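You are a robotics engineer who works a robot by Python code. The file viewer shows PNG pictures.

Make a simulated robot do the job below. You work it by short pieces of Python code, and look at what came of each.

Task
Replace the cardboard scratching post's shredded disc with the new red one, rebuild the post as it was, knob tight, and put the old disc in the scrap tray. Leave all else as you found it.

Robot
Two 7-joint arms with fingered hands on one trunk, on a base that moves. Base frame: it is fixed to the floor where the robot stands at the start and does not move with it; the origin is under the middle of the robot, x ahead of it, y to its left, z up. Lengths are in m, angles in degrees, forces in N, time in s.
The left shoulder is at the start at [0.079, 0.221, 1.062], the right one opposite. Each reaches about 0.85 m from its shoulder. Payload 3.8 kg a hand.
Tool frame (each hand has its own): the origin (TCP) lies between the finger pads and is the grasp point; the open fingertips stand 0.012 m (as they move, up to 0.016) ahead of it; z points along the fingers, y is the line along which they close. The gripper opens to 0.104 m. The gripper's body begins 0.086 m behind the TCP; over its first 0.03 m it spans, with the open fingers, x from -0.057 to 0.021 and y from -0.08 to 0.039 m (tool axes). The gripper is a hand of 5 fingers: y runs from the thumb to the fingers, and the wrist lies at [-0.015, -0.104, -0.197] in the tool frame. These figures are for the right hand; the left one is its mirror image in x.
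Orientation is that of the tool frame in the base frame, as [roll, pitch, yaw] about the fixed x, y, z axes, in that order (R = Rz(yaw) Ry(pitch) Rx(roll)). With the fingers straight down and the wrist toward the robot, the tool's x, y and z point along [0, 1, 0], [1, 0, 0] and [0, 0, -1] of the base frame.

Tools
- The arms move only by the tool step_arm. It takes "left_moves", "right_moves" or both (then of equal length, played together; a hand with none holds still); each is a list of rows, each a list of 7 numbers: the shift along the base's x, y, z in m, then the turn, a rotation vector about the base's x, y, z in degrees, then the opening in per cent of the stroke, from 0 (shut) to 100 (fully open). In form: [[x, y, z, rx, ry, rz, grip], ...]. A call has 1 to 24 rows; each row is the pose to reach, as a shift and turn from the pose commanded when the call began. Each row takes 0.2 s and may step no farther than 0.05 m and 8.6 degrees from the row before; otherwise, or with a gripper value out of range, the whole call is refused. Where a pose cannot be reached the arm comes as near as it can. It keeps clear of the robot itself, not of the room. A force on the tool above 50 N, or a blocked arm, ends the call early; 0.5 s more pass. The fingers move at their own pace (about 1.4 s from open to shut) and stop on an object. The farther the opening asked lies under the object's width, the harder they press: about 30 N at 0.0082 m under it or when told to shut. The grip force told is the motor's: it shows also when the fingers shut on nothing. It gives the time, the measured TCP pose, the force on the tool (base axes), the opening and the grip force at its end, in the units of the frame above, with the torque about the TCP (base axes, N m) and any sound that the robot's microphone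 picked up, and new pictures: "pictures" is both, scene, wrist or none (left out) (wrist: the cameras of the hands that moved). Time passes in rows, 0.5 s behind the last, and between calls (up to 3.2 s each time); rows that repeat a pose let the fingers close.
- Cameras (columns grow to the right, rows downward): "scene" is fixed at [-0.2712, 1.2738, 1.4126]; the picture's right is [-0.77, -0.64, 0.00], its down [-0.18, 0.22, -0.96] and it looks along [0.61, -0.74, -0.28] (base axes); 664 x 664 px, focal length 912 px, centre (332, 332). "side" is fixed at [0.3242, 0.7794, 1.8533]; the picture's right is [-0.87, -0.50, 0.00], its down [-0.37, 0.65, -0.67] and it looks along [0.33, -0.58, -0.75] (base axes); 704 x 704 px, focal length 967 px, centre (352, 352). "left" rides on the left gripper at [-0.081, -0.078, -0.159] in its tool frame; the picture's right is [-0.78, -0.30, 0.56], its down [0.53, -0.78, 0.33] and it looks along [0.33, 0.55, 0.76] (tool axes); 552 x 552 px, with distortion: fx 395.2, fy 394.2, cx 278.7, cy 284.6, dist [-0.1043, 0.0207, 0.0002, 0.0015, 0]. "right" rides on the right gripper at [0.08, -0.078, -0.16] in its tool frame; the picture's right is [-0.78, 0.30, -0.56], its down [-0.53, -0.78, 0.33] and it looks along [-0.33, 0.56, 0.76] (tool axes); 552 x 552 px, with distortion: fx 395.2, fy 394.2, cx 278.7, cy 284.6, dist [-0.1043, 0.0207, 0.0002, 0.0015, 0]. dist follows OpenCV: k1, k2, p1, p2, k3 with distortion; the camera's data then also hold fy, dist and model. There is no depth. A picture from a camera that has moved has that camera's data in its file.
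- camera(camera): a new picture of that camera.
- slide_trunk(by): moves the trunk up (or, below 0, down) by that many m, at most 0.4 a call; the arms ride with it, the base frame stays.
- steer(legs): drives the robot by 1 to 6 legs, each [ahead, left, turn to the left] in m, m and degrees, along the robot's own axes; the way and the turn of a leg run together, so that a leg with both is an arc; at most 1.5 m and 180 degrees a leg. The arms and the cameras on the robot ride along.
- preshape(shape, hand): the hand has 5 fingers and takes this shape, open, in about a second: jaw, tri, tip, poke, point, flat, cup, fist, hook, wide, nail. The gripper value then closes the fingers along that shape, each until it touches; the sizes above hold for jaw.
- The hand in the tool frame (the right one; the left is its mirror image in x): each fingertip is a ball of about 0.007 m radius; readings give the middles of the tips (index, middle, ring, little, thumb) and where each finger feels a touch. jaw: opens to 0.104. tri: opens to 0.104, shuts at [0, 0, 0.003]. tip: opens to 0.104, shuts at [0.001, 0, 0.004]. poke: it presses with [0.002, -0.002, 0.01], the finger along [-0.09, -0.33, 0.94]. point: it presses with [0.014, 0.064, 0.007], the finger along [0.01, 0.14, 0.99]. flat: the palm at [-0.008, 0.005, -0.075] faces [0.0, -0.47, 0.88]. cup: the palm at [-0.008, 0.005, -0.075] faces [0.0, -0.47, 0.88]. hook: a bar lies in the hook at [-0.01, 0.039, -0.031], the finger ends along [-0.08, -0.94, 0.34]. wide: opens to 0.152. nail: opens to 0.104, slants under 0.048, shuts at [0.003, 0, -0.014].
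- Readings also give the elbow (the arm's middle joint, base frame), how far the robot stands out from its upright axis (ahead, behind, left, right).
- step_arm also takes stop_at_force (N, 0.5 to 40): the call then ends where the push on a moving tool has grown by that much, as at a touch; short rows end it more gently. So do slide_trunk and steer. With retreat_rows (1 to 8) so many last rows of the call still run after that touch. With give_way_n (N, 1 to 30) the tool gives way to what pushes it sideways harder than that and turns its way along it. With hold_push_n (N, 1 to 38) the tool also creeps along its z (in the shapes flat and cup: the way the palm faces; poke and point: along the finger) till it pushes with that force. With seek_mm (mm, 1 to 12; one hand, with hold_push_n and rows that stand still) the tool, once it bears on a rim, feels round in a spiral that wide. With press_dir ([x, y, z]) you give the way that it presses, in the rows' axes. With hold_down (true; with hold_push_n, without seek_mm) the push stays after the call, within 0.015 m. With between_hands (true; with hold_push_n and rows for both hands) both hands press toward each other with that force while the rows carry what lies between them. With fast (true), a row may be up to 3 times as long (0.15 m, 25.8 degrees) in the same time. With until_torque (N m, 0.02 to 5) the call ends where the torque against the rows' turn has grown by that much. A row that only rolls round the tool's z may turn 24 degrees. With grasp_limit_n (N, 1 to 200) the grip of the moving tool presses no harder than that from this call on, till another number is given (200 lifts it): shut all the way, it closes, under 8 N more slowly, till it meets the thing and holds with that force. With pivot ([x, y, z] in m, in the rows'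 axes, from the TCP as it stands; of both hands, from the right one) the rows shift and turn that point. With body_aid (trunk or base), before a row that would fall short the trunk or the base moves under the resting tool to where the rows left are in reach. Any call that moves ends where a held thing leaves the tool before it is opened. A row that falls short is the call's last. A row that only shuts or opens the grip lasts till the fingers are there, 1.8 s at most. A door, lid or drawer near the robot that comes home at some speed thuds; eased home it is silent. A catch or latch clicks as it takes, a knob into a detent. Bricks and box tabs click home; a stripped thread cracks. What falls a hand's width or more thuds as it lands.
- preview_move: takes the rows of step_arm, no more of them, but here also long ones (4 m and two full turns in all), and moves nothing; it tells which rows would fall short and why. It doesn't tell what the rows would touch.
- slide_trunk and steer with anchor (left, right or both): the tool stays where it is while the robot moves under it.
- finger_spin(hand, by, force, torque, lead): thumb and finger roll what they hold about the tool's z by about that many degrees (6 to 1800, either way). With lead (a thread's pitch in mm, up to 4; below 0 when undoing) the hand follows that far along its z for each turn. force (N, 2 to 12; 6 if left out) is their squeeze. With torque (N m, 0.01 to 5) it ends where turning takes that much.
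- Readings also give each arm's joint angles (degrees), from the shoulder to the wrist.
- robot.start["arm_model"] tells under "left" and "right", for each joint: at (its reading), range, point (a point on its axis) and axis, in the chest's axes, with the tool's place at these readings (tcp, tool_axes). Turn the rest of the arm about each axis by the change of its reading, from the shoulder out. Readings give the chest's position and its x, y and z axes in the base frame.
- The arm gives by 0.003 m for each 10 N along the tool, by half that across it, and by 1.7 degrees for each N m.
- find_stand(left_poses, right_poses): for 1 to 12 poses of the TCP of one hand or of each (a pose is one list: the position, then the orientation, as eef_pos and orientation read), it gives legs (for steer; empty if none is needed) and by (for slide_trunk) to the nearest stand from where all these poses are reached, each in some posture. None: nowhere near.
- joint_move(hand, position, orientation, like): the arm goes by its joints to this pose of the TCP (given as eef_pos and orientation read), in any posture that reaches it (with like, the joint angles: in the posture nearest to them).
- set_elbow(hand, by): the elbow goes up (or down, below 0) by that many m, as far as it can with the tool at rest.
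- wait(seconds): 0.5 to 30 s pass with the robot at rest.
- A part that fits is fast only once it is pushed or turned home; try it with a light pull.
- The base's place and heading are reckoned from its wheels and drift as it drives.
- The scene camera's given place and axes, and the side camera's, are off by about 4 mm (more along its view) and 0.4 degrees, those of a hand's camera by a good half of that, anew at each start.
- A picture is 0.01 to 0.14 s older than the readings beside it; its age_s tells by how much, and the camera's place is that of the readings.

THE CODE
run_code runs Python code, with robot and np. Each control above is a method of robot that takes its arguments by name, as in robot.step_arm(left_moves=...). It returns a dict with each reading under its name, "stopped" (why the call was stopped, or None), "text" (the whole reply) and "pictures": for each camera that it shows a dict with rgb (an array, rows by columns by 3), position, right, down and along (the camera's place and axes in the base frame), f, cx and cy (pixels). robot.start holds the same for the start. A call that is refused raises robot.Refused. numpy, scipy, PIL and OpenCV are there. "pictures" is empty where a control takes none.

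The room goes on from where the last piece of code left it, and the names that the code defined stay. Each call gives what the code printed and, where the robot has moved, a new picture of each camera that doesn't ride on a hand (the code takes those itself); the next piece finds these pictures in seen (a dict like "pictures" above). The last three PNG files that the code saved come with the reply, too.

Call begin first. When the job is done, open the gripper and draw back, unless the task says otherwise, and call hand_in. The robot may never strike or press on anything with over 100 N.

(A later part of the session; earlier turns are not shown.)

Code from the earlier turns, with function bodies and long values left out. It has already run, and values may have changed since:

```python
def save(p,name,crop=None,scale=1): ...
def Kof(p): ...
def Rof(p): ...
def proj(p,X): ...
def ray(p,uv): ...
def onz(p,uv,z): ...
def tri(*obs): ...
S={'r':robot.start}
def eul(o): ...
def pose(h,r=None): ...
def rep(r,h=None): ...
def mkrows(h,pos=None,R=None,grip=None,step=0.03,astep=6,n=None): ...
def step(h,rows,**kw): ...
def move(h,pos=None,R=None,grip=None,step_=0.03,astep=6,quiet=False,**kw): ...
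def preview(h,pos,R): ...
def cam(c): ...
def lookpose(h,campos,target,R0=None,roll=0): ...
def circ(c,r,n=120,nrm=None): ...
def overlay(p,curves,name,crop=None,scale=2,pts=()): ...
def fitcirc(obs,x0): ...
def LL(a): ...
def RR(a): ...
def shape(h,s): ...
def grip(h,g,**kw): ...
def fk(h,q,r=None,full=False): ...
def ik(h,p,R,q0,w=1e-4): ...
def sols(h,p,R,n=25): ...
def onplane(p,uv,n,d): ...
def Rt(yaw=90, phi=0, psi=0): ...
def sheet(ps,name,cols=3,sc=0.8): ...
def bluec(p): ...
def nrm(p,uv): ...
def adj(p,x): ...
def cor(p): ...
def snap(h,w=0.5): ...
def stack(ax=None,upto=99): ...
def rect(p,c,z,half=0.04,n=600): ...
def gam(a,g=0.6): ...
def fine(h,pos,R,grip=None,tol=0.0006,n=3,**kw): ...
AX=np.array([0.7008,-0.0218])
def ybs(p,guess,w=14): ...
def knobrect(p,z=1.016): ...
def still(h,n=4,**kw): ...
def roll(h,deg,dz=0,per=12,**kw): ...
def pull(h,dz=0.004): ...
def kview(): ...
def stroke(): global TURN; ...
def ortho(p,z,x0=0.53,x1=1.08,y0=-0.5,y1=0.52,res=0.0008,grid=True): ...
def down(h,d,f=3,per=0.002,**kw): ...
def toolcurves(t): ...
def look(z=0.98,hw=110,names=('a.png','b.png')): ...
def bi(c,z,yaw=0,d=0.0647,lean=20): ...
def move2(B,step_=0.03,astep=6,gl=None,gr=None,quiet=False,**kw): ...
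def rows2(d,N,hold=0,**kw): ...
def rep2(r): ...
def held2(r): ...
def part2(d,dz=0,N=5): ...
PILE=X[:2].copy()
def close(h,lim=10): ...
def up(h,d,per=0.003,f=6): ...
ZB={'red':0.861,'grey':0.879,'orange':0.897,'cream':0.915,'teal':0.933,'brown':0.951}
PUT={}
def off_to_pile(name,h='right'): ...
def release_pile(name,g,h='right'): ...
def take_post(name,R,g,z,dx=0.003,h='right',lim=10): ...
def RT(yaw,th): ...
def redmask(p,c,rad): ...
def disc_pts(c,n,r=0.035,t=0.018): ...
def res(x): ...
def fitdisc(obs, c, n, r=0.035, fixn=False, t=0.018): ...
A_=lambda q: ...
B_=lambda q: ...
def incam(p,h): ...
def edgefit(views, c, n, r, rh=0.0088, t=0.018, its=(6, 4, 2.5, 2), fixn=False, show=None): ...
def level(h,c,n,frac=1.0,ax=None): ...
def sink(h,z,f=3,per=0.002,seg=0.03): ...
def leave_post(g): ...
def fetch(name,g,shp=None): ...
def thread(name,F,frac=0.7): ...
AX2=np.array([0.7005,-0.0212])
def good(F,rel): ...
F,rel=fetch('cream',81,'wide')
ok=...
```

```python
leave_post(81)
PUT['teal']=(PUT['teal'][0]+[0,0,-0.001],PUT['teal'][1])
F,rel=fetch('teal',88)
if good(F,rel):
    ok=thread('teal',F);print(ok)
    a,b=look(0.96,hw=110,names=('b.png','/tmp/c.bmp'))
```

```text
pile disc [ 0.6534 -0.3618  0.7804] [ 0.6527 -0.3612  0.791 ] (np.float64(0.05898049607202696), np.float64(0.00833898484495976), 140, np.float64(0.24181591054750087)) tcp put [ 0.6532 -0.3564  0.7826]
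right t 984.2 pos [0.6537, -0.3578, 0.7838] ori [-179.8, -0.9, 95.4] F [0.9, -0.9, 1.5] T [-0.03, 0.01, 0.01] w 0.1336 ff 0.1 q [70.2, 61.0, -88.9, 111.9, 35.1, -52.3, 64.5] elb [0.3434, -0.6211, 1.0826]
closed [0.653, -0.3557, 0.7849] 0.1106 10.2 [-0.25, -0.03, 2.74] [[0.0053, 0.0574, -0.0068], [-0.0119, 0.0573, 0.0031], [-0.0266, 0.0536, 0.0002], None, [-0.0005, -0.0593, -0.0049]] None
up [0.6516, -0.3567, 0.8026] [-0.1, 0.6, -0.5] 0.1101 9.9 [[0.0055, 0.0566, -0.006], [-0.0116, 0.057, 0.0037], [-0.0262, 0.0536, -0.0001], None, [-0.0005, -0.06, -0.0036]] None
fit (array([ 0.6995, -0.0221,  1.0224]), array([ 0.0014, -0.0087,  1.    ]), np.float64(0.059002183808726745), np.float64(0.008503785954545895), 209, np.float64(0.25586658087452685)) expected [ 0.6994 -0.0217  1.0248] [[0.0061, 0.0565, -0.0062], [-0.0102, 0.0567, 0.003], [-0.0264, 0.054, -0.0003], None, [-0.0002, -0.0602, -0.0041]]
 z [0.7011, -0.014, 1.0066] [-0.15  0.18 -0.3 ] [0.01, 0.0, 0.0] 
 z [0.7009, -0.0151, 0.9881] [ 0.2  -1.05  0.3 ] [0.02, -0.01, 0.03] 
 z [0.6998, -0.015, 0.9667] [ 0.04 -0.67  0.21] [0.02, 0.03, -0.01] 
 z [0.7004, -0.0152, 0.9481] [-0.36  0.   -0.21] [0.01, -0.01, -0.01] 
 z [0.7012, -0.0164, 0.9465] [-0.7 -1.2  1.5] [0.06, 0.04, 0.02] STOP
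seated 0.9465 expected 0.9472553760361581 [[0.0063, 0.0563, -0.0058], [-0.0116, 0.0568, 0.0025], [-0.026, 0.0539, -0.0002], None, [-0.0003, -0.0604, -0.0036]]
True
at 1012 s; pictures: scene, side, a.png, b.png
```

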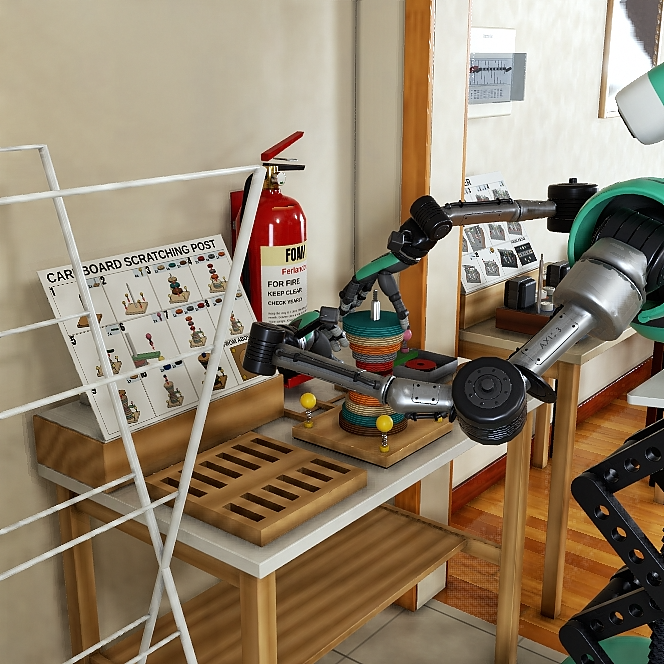

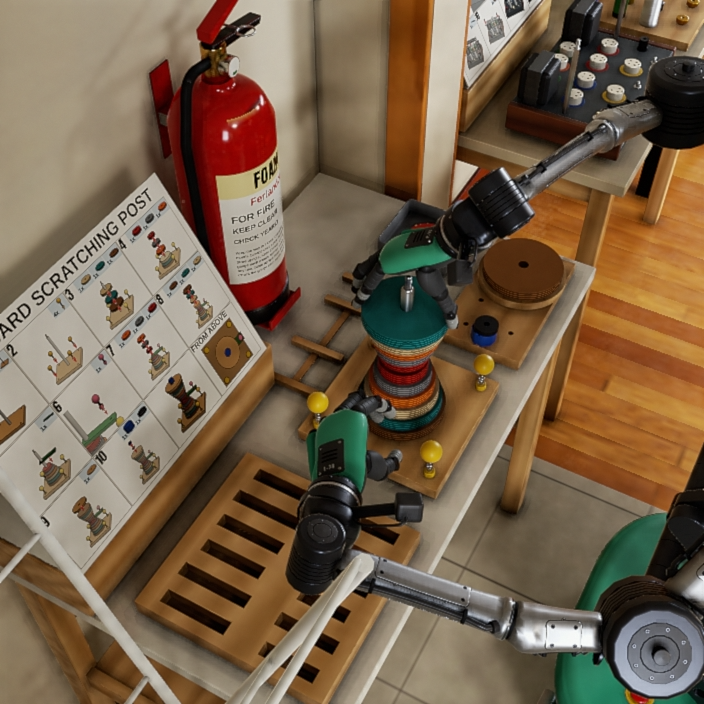

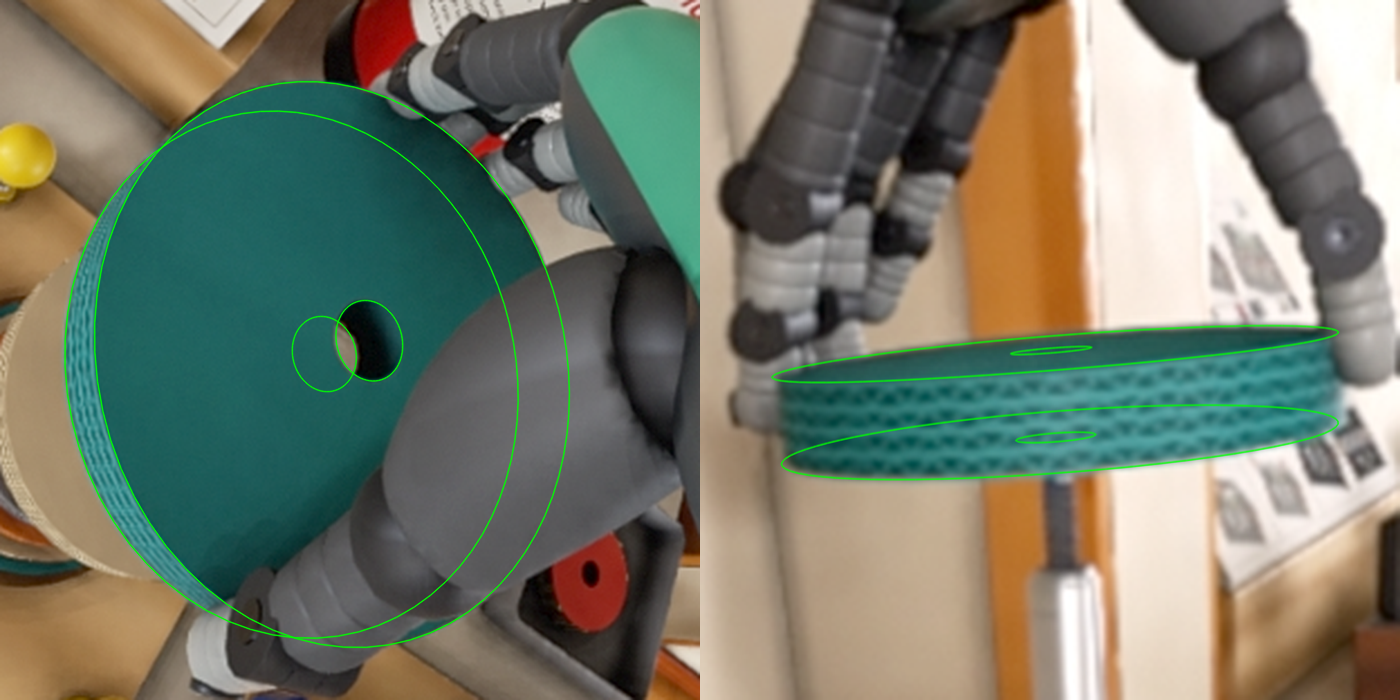

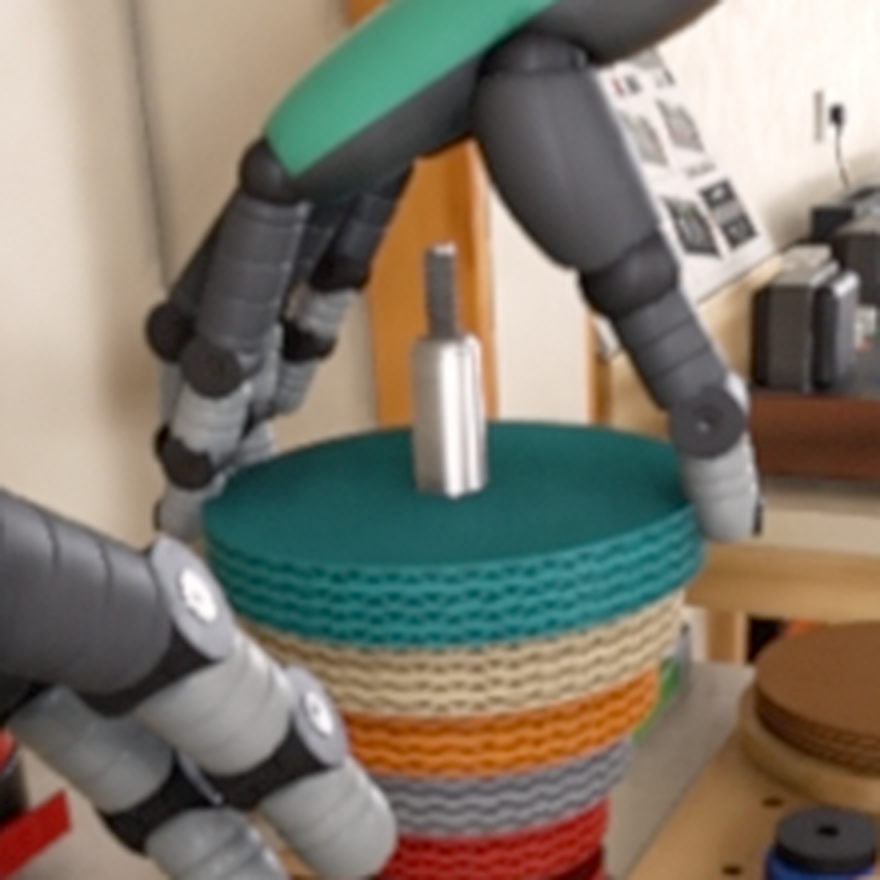

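```python
leave_post(88)
PUT['brown']=(PUT['brown'][0]+[0,-0.001,-0.0015],PUT['brown'][1])
F,rel=fetch('brown',94)
if good(F,rel):
    ok=thread('brown',F);print(ok)
    a,b=look(0.97,hw=110,names=('b.png','/tmp/c.bmp'))
```

```text
pile disc [ 0.656  -0.3607  0.7618] [ 0.6549 -0.3597  0.773 ] (np.float64(0.06503818517248117), np.float64(0.008446892793622193), 149, np.float64(0.23242137349631775)) tcp put [ 0.6541 -0.3575  0.76  ]
right t 1026.3 pos [0.6556, -0.3563, 0.7617] ori [180.0, 0.5, 95.1] F [0.4, -0.1, 0.0] T [0.01, -0.01, -0.03] w 0.1428 ff 0.1 q [68.3, 58.5, -89.9, 109.1, 31.1, -52.0, 66.4] elb [0.3498, -0.6121, 1.0713]
closed [0.6533, -0.3577, 0.7616] 0.1232 10.2 [-0.35, -0.29, 2.32] [[0.0057, 0.0641, -0.0098], [-0.0115, 0.065, 0.0002], [-0.0262, 0.0602, -0.0042], None, [0.0006, -0.0649, -0.0101]] None
up [0.6532, -0.3582, 0.7815] [-0.2, 0.1, 0.4] 0.1216 10.1 [[0.0058, 0.0641, -0.0097], [-0.0113, 0.0647, -0.0003], [-0.0266, 0.0599, -0.0056], None, [0.0012, -0.065, -0.009]] None
fit (array([ 0.6993, -0.0239,  1.0211]), array([-0.0022,  0.0096,  1.    ]), np.float64(0.06551454197110093), np.float64(0.008514953848551034), 206, np.float64(0.2533775197574444)) expected [ 0.7001 -0.0222  1.024 ] [[0.0062, 0.0626, -0.0089], [-0.0093, 0.0636, 0.0008], [-0.0253, 0.0587, -0.004], None, [0.0018, -0.0648, -0.0094]]
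 z [0.6974, -0.0163, 1.001] [-0.19  0.23 -0.52] [-0.02, 0.0, 0.0] 
 z [0.6982, -0.0159, 0.9947] [-0.1 -0.4  0.4] [0.01, -0.01, -0.02] STOP
held up at 0.9947 [-0.09 -0.05  1.29]
False
at 1049 s; pictures: scene, side, a.png, b.png
```

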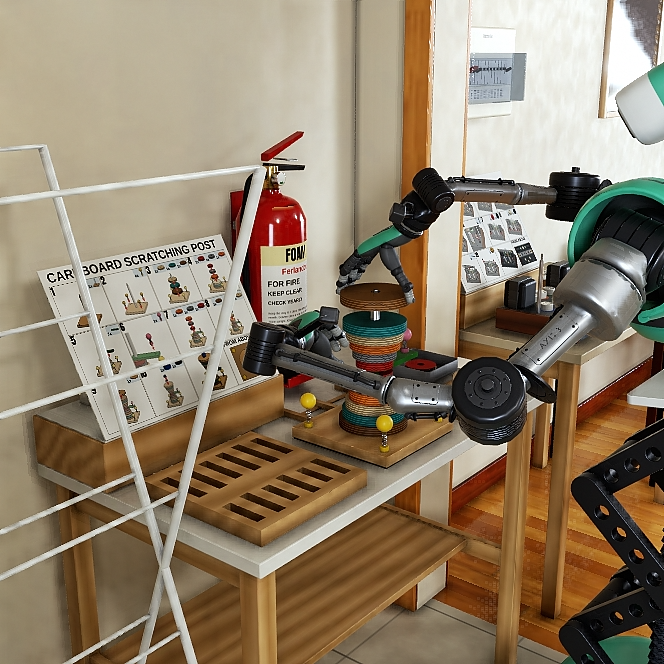

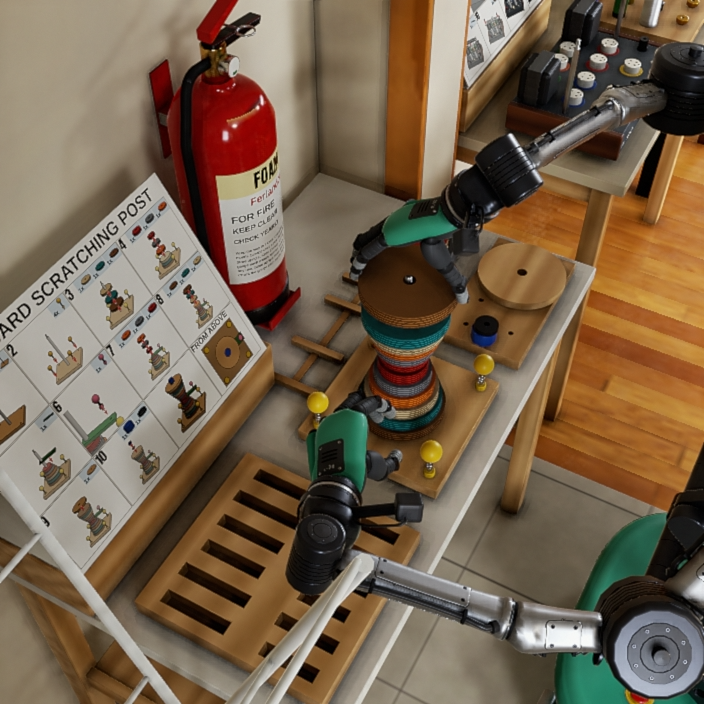

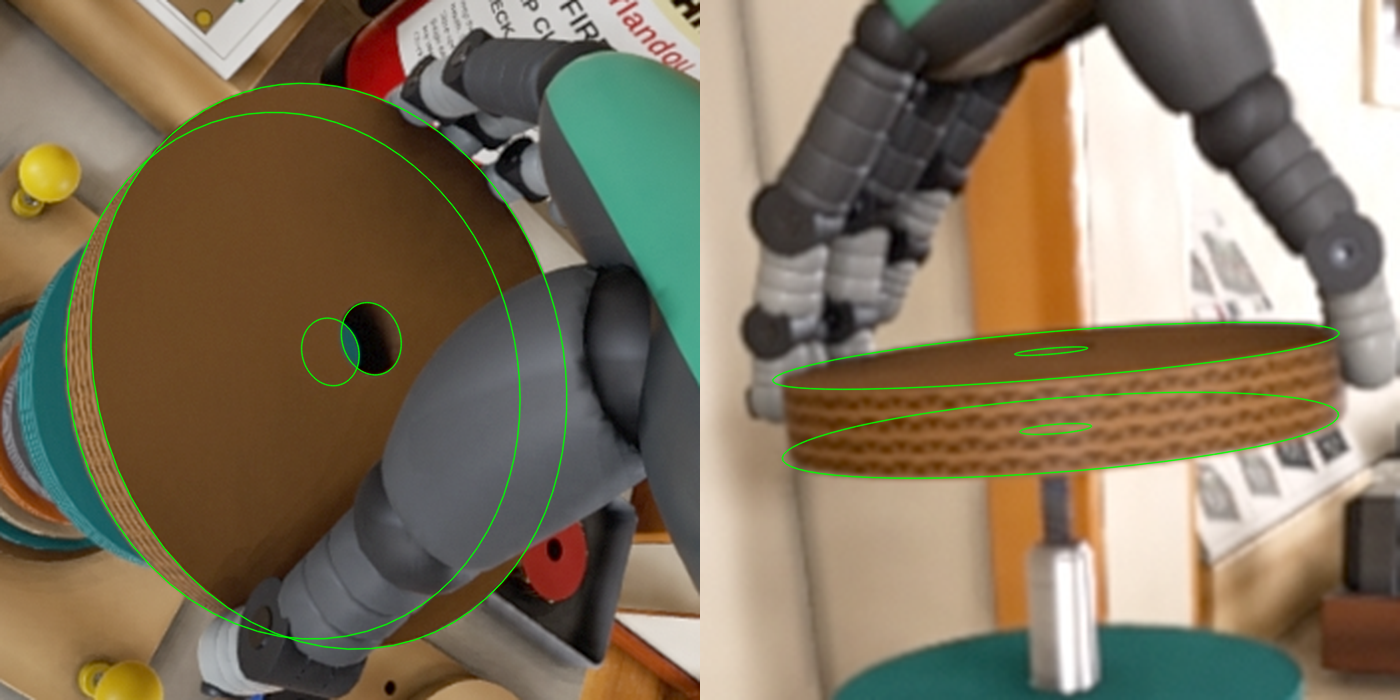

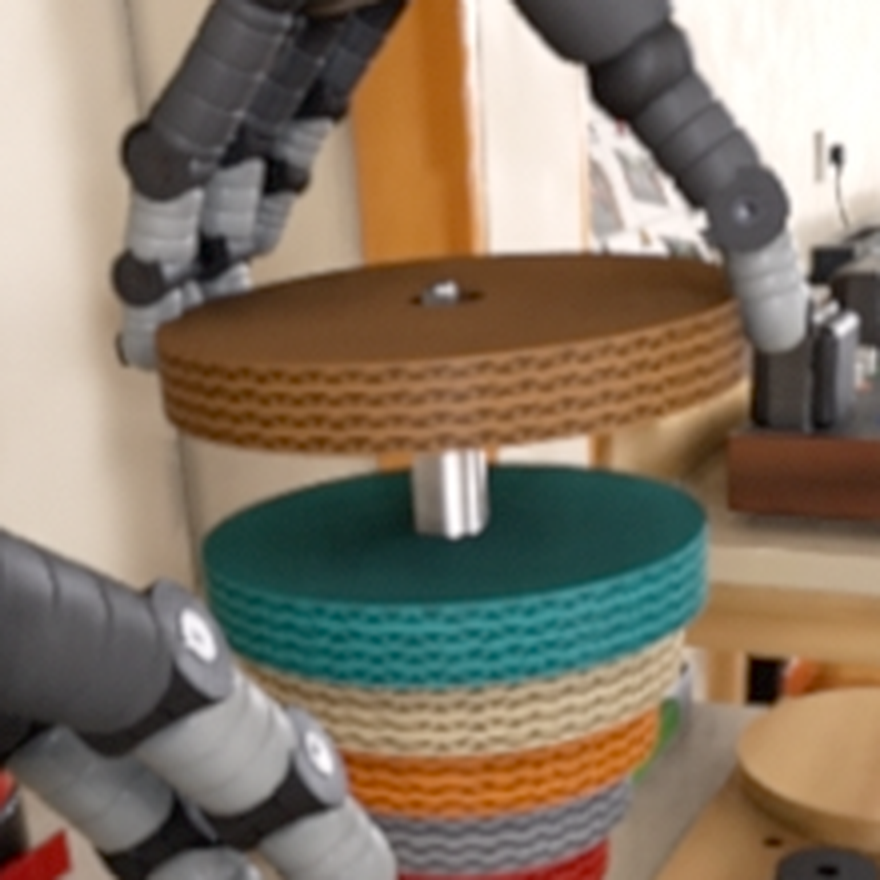

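```python
save(gam(b['rgb'],0.6),'a.png',(250,320,330,400),10)
```

```text
at 1049 s; pictures: a.png
```

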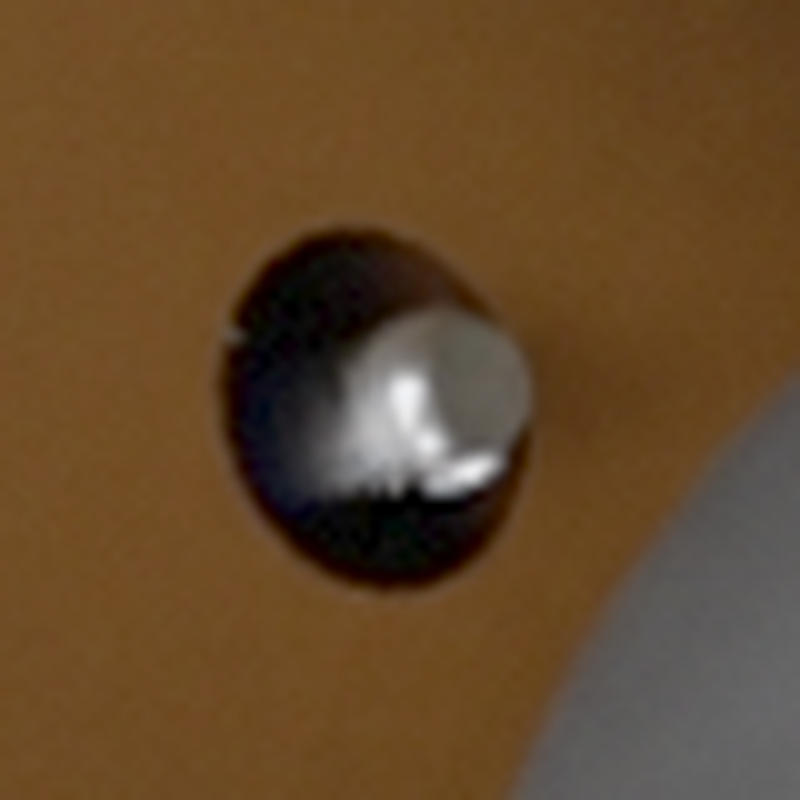

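```python
st=onz(b,(250+48.0,320+38.5),1.0058);ho=onz(b,(250+37.6,320+41.0),1.003);d=st-ho;print(st,ho,d)
step('right',[[0,0,0.0015,0,0,0,0]])
step('right',[[d[0],d[1],0,0,0,0,0]]*2);rep(S['r'],'right')
r=sink('right',0.955,seg=0.02,f=3.5);print(r.get('right_touch'))
a,b=look(0.97,hw=110,names=('b.png','c.png'))
```

```text
[ 0.7012 -0.0224  1.0058] [ 0.6983 -0.0196  1.003 ] [ 0.003  -0.0027  0.0028]
right t 1049.4 pos [0.701, -0.019, 0.9944] ori [-179.5, 0.1, 99.8] F [0.1, -0.2, 0.6] T [0.0, -0.01, -0.03] w 0.1217 ff 10.2 q [96.9, 1.2, -83.1, 76.1, 54.6, -81.0, 65.7] elb [0.4909, -0.3591, 1.1569]
 z [0.7012, -0.0184, 0.9759] [-0.47  0.03 -0.16] [0.07, 0.01, 0.01] 
 z [0.7006, -0.0192, 0.96] [ 0.2 -0.6  1.8] [0.02, -0.03, -0.03] STOP
[[0.0066, 0.0629, -0.0101], [-0.0103, 0.0626, 0.001], [-0.0246, 0.0591, -0.0042], None, [0.0007, -0.0662, -0.0082]]
at 1055 s; pictures: scene, side, b.png, c.png
```

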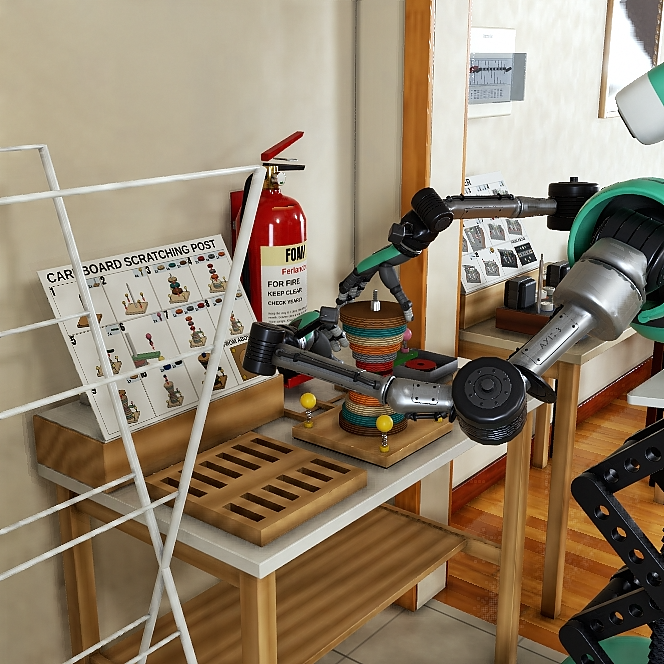

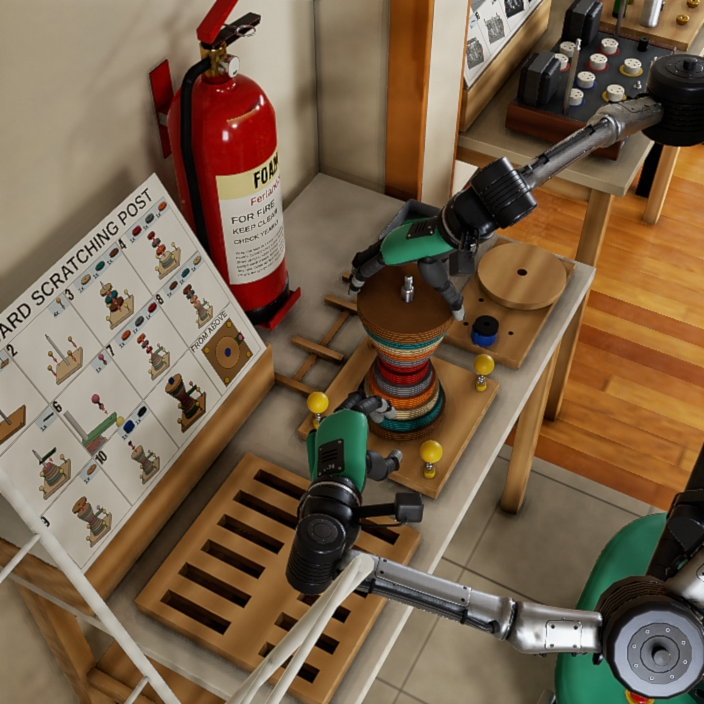

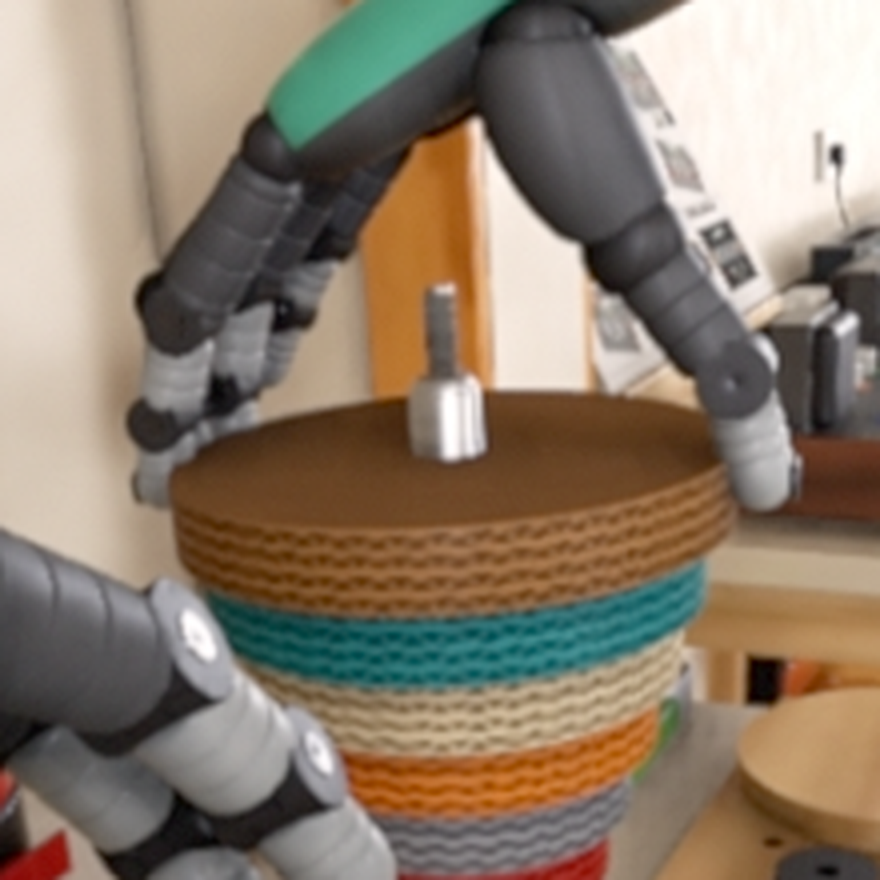

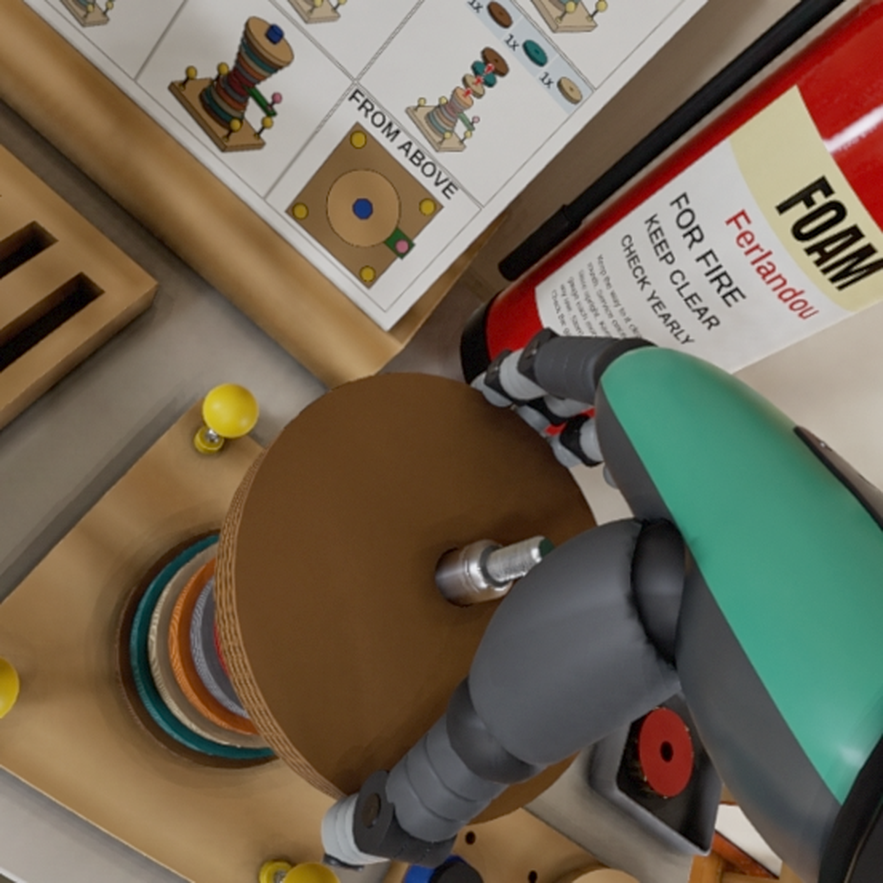

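```python
leave_post(94)
move('right',[0.655,-0.30,1.06],Rt(90,-20),quiet=True)
shape('right','tip');grip('right',72)
move('left',[0.61,0.19,1.04],Rt(50,20),quiet=True)
shape('left','tip');grip('left',72)
move('left',[0.62,0.12,1.08],Rt(90,20))
move('right',[0.655,-0.45,1.06],Rt(90,-20),quiet=True)
B=bi(PILE,1.06,d=0.085)
move('left',*B['left'])
move2(bi(PILE,0.81,d=0.08))
a=snap('left');b=snap('right')
Fp=edgefit([a,b],np.r_[PILE,0.747],[0,0,1],0.0715,t=0.014,fixn=True,show='a.png');print(Fp)
```

```text
left t 1071.2 pos [0.6213, 0.121, 1.0803] ori [-180.0, 19.7, 90.1] F [0.6, 0.3, 0.5] T [-0.02, 0.0, 0.02] w 0.0741 ff 0.1 q [40.5, 77.5, -10.5, 119.4, 84.9, -74.8, 40.7] elb [0.2519, 0.3444, 1.1204]
left t 1076.0 pos [0.6548, -0.2764, 1.0634] ori [179.7, 19.9, 89.9] F [-0.5, -0.4, 0.4] T [0.0, -0.01, 0.02] w 0.0741 ff 0.0 q [81.7, 10.6, -60.2, 99.9, 43.5, -92.6, 79.2] elb [0.4801, 0.0905, 1.091]
left t 1078.3 pos [0.6545, -0.2763, 0.8118] ori [-179.9, 20.3, 90.1] F [0.7, 0.6, -0.2] T [-0.01, 0.01, 0.01] w 0.0741 ff 0.0 q [60.4, 15.4, -76.6, 93.5, 22.5, -66.8, 85.2] elb [0.4292, 0.1113, 0.9914]
right t 1078.3 pos [0.654, -0.4426, 0.8159] ori [-180.0, -20.2, 89.9] F [0.3, -0.1, 1.2] T [0.03, -0.02, 0.0] w 0.0769 ff 0.0 q [60.2, 77.5, -75.9, 107.4, 66.7, -30.3, 44.0] elb [0.2731, -0.6585, 1.1089]
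(array([ 0.6538, -0.3601,  0.747 ]), array([ 0., -0.,  1.]), np.float64(0.07208429453157457), np.float64(0.008271464499928256), 321, np.float64(0.2621696235143634))
at 1079 s; pictures: scene, side, a.png
```

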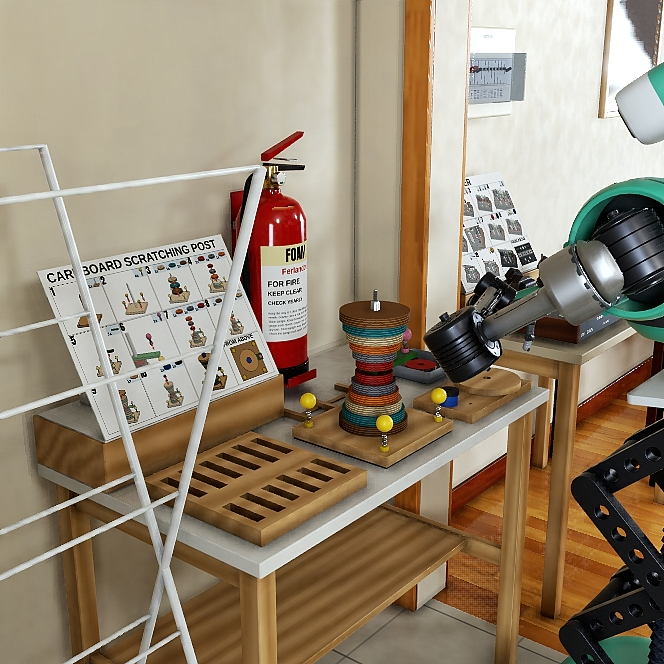

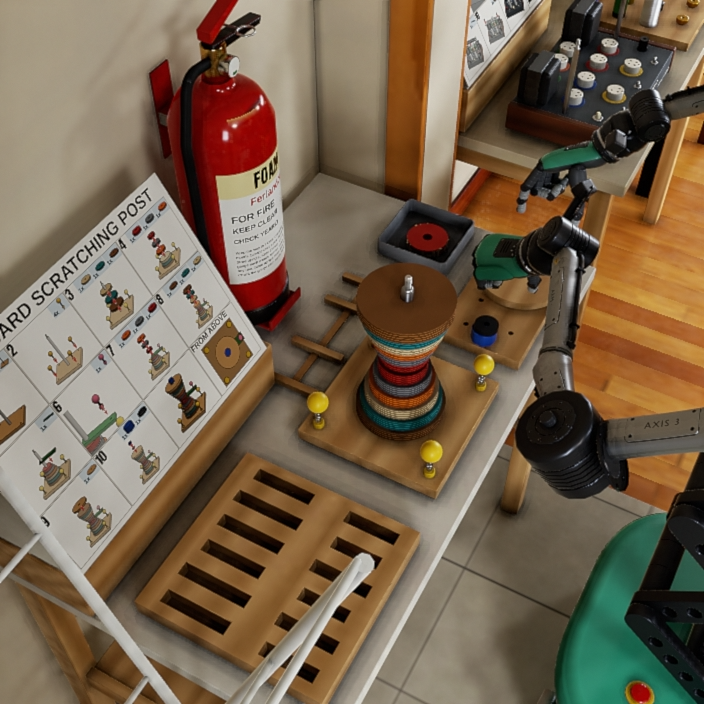

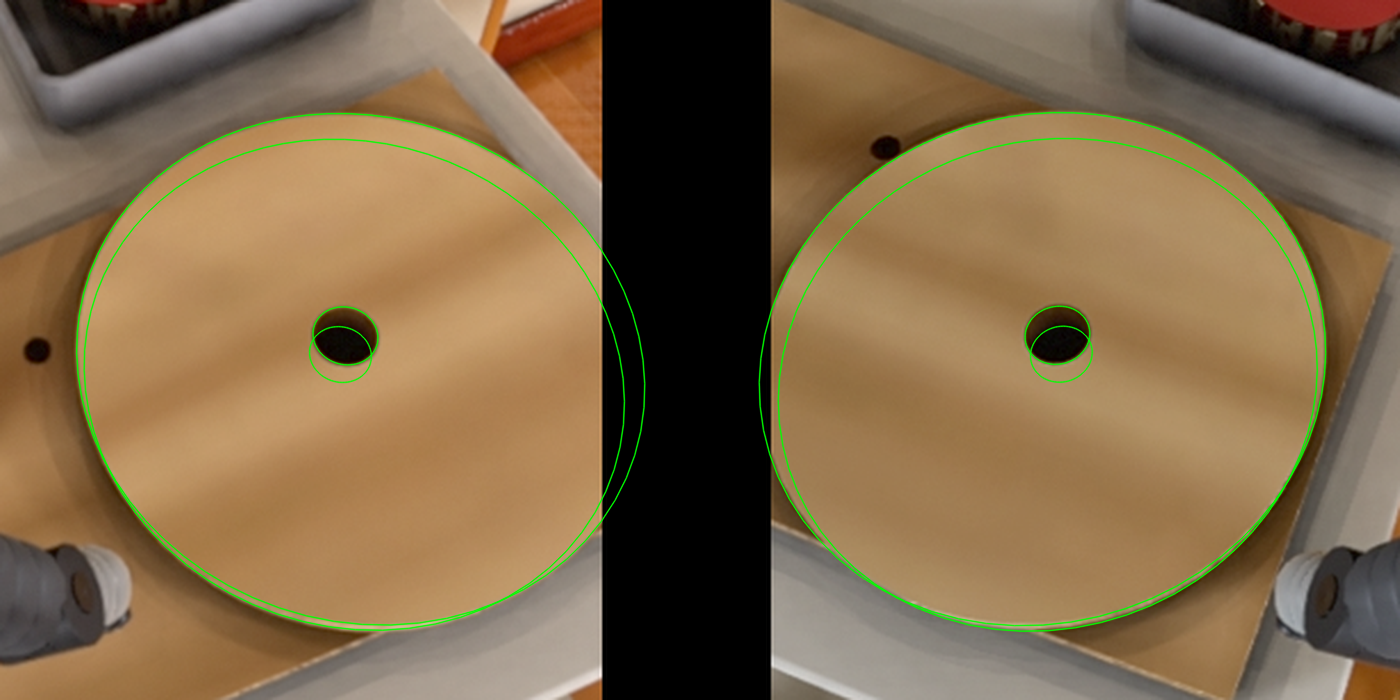

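```python
PC=Fp[0][:2]
move2(bi(PC,0.765,d=0.073),step_=0.012,quiet=True)
move2(bi(PC,0.757,d=0.072),step_=0.003,quiet=True,stop_at_force=3)
r=move2(bi(PC,0.7492,d=0.0695),step_=0.0015,stop_at_force=3)
for h in ['left','right']: print(h,pose(h)[0]-bi(PC,0.7492,d=0.0695)[h][0],r.get(h+'_touch'))
```

```text
left t 1083.7 pos [0.6545, -0.289, 0.7537] ori [179.7, 20.0, 89.9] F [-0.3, 1.2, 0.3] T [-0.01, 0.03, -0.02] w 0.0741 ff 0.1 q [56.4, 11.8, -79.8, 85.2, 16.6, -60.3, 87.4] elb [0.4167, 0.0921, 0.9702]
right t 1083.7 pos [0.6553, -0.4311, 0.7521] ori [-179.9, -20.1, 89.9] F [0.5, -0.2, 0.2] T [0.02, 0.0, 0.01] w 0.0769 ff 0.0 q [54.5, 71.3, -77.4, 101.1, 57.6, -24.7, 49.1] elb [0.2865, -0.6465, 1.0802]
left [0.0007 0.0004 0.0011] None
right [ 0.0015 -0.0002 -0.0005] None
at 1084 s; pictures: scene, side
```

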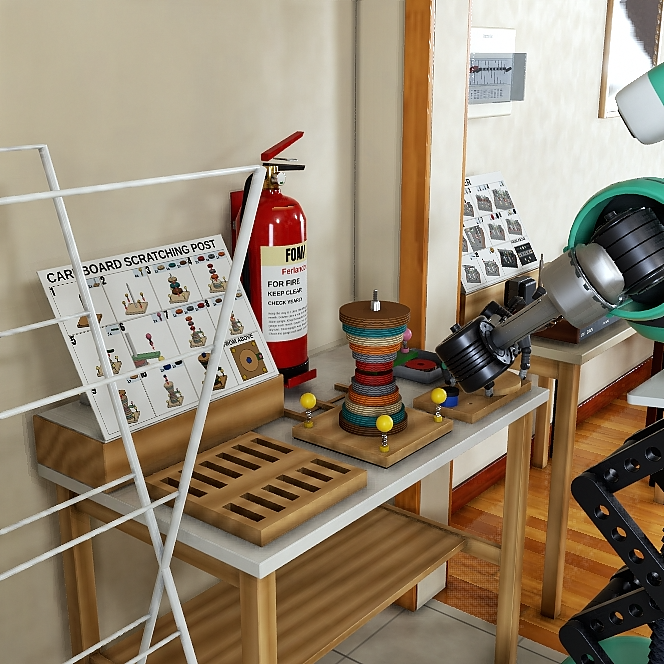

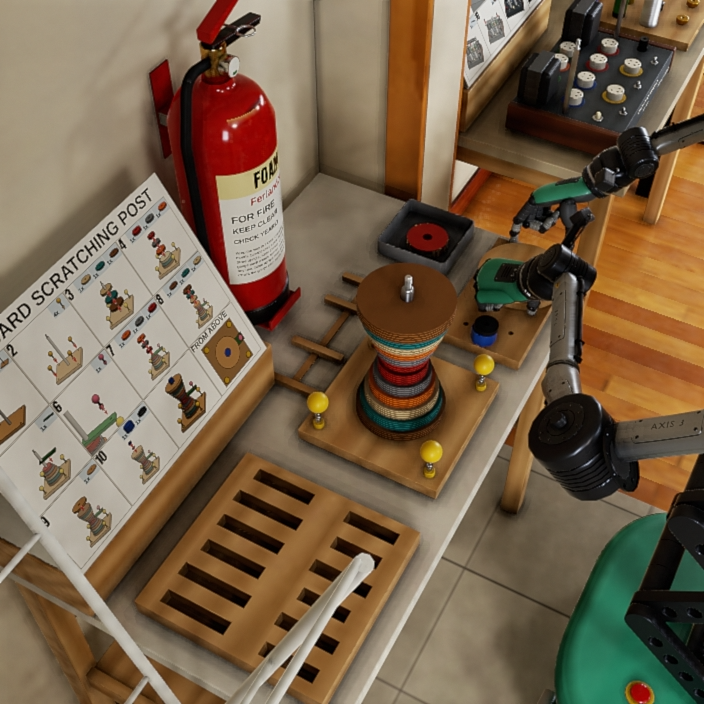

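```python
r=robot.step_arm(left_moves=[[0,-0.001,-0.001,0,0,0,72]],right_moves=[[-0.0005,0.001,0,0,0,0,72]]);S['r']=r
r=rows2([0,0,0],14,hold_push_n=7,between_hands=True);rep2(r)
BH=dict(hold_push_n=10,between_hands=True)
r=rows2([0,0,0],6,**BH);rep2(r)
r=rows2([0,0,0.012],8,hold=6,**BH);rep2(r)
r=robot.wait(seconds=2);S['r']=r;rep2(r)
a=snap('left');b=snap('right')
mid=(pose('left')[0]+pose('right')[0])/2
Fp=edgefit([a,b],mid-[0,0,0.0055],[0,0,1],0.072,t=0.014,show='a.png');print(Fp,mid)
```

```text
left [0.6546, -0.2991, 0.7528] [-179.9, 20.1, 90.1] [-0.65, 5.58, 1.6] 0.0768 9.1 [[-0.0019, 0.0399, 0.0059], None, None, None, [0.0019, -0.0433, 0.007]]
right [0.6534, -0.4224, 0.7525] [-179.8, -19.8, 89.9] [0.18, -5.53, 0.49] 0.0761 2.5 [[0.0022, 0.0408, 0.0045], None, None, None, [0.0016, -0.0413, 0.0047]]
None
left [0.6545, -0.2987, 0.7535] [-179.6, 19.9, 90.4] [-0.57, 9.09, 2.19] 0.0752 4.0 [[-0.0017, 0.04, 0.005], None, None, None, [0.0019, -0.0421, 0.0061]]
right [0.6532, -0.422, 0.7527] [-179.9, -19.7, 89.8] [0.2, -8.88, 0.44] 0.0753 2.7 [[0.0011, 0.0403, 0.0045], None, None, None, [0.0023, -0.0402, 0.0046]]
None
left [0.6546, -0.2992, 0.7622] [-179.8, 20.0, 90.3] [-0.11, 9.89, -0.83] 0.0777 9.6 [[-0.0017, 0.0412, 0.0057], None, None, None, [0.0, -0.0408, 0.0045]]
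right [0.6539, -0.4226, 0.7654] [-179.8, -19.7, 89.6] [0.45, -9.83, -0.59] 0.0734 6.7 [[0.0001, 0.0401, 0.0051], None, None, None, [0.0015, -0.0404, 0.005]]
None
left [0.6546, -0.299, 0.7621] [-179.9, 20.0, 90.3] [-0.44, 9.51, -0.96] 0.078 10.1 [[-0.0017, 0.0398, 0.005], None, None, None, [-0.0005, -0.0405, 0.0044]]
right [0.6541, -0.4228, 0.7655] [-179.9, -19.7, 89.7] [0.38, -9.57, -0.45] 0.0775 9.7 [[0.001, 0.0398, 0.0047], None, None, None, [0.0014, -0.0415, 0.0052]]
None
(array([ 0.6558, -0.3616,  0.7554]), array([-0.0289,  0.0338,  0.999 ]), np.float64(0.07301900375678869), np.float64(0.00907229702279595), 199, np.float64(0.4092683887181021)) [ 0.6543 -0.3609  0.7638]
at 1096 s; pictures: scene, side, a.png
```

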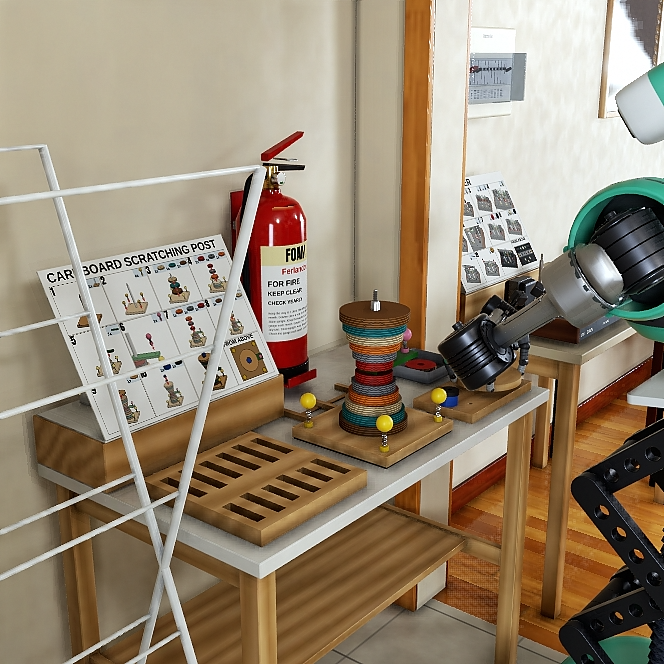

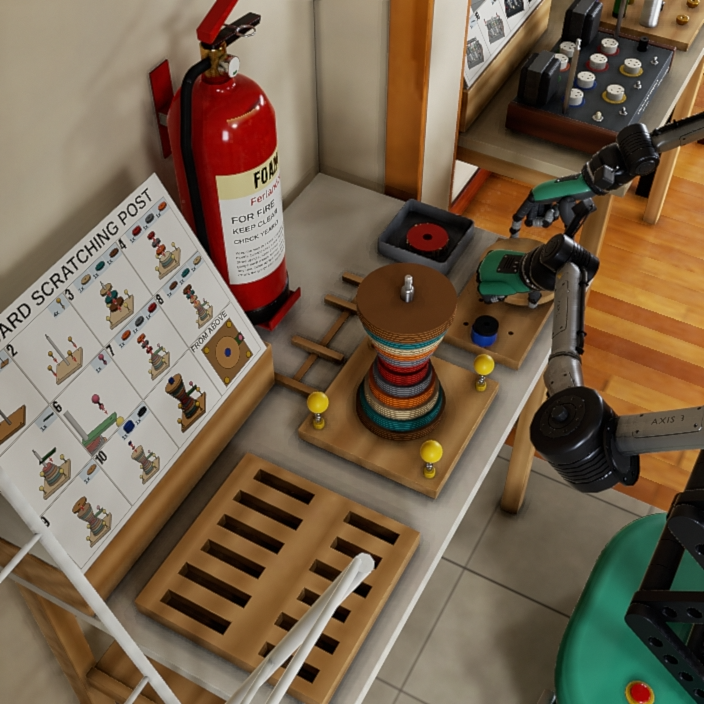

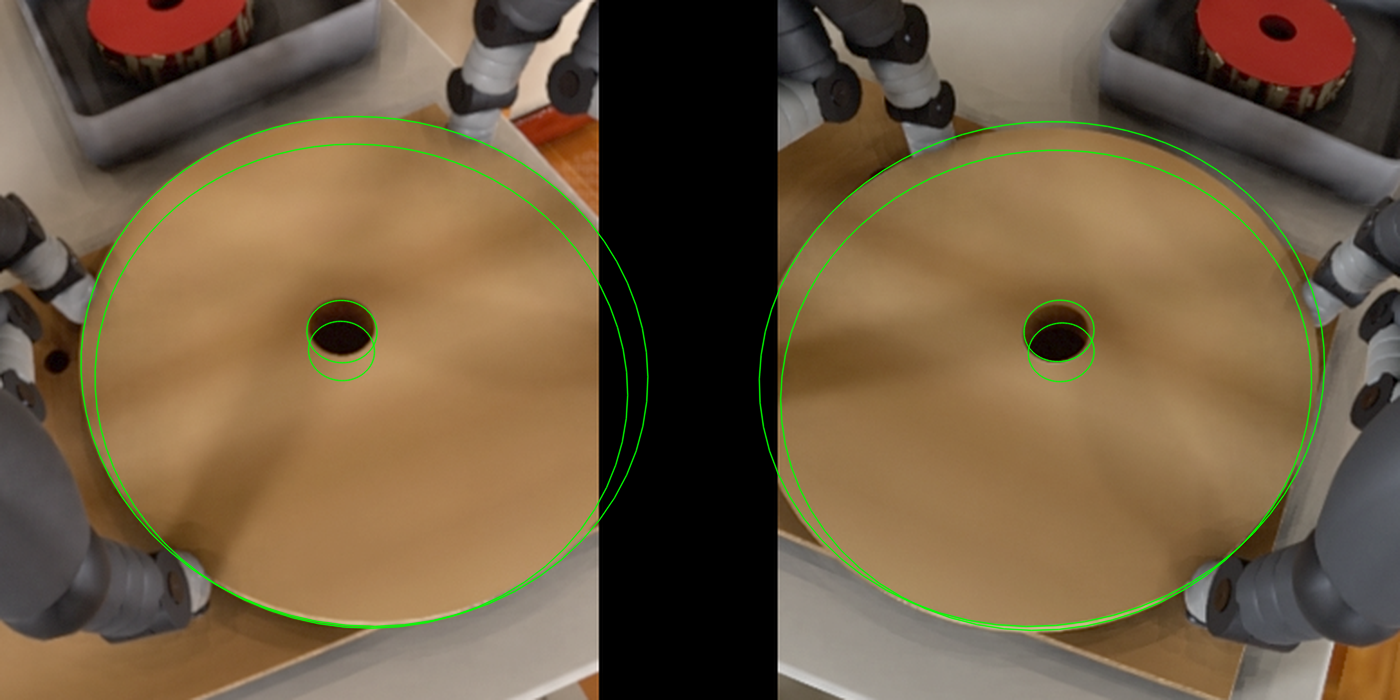

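```python
for i in range(2):
    r=rows2([0,0,0.138],20,hold=4,**BH);rep2(r);assert held2(r)
mid=(pose('left')[0]+pose('right')[0])/2;print(mid)
d=np.r_[AX-mid[:2],1.04-mid[2]]
for i in range(3):
    r=rows2(d/3,18,hold=5,**BH);rep2(r);assert held2(r)
a=snap('left');b=snap('right')
mid=(pose('left')[0]+pose('right')[0])/2
Fp=edgefit([a,b],mid-[0,0,0.0055],[0,0,1],0.072,t=0.014,show='a.png');print(Fp,mid)
```

```text
left [0.6551, -0.2997, 0.8991] [-179.8, 20.0, 90.4] [-0.31, 9.98, -1.06] 0.0763 9.6 [[-0.0013, 0.04, 0.0055], None, None, None, [0.0002, -0.0398, 0.0049]]
right [0.6552, -0.4213, 0.9029] [-179.9, -19.7, 89.7] [0.36, -10.04, -0.5] 0.0773 3.8 [[0.0019, 0.0404, 0.0048], None, None, None, [0.0013, -0.041, 0.0052]]
None
left [0.6537, -0.3003, 1.0386] [-179.9, 20.0, 90.3] [-0.27, 10.21, -0.9] 0.0776 7.3 [[-0.0011, 0.0407, 0.0054], None, None, None, [-0.0009, -0.0402, 0.0051]]
right [0.6559, -0.4225, 1.0418] [-179.8, -19.7, 89.6] [0.15, -9.83, -0.34] 0.0773 7.8 [[0.0012, 0.0404, 0.0056], None, None, None, [0.0019, -0.0411, 0.0059]]
None
[ 0.6548 -0.3614  1.0402]
left [0.6693, -0.1854, 1.0403] [-179.8, 20.1, 90.4] [0.07, 9.15, -0.87] 0.077 10.1 [[-0.0016, 0.0404, 0.0049], None, None, None, [-0.0011, -0.0395, 0.005]]
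right [0.67, -0.3085, 1.0391] [-179.8, -19.7, 89.6] [-0.02, -9.51, -0.69] 0.0766 6.1 [[0.0013, 0.0397, 0.005], None, None, None, [0.0016, -0.0412, 0.0053]]
None
left [0.6841, -0.0726, 1.0401] [-179.8, 20.2, 90.4] [0.27, 9.72, -0.69] 0.0751 9.4 [[-0.0009, 0.0397, 0.0053], None, None, None, [-0.0013, -0.0398, 0.0046]]
right [0.6867, -0.1961, 1.0387] [-179.8, -19.7, 89.6] [-0.4, -9.58, -0.54] 0.0747 9.6 [[0.0001, 0.0393, 0.0055], None, None, None, [0.0009, -0.0405, 0.0054]]
None
left [0.6992, 0.0405, 1.0406] [-179.9, 20.1, 90.3] [0.16, 9.45, -0.75] 0.0761 4.4 [[-0.0009, 0.0413, 0.0047], None, None, None, [-0.0005, -0.0408, 0.0048]]
right [0.7013, -0.0822, 1.039] [-179.8, -19.7, 89.6] [-0.26, -9.49, -0.54] 0.0762 9.8 [[0.0008, 0.0399, 0.0049], None, None, None, [0.0009, -0.0407, 0.0057]]
None
(array([ 0.7015, -0.0199,  1.0284]), array([-0.0039, -0.0001,  1.    ]), np.float64(0.07268158225998016), np.float64(0.008470371961205179), 262, np.float64(0.2904579348997207)) [ 0.7003 -0.0208  1.0397]
at 1123 s; pictures: scene, side, a.png
```

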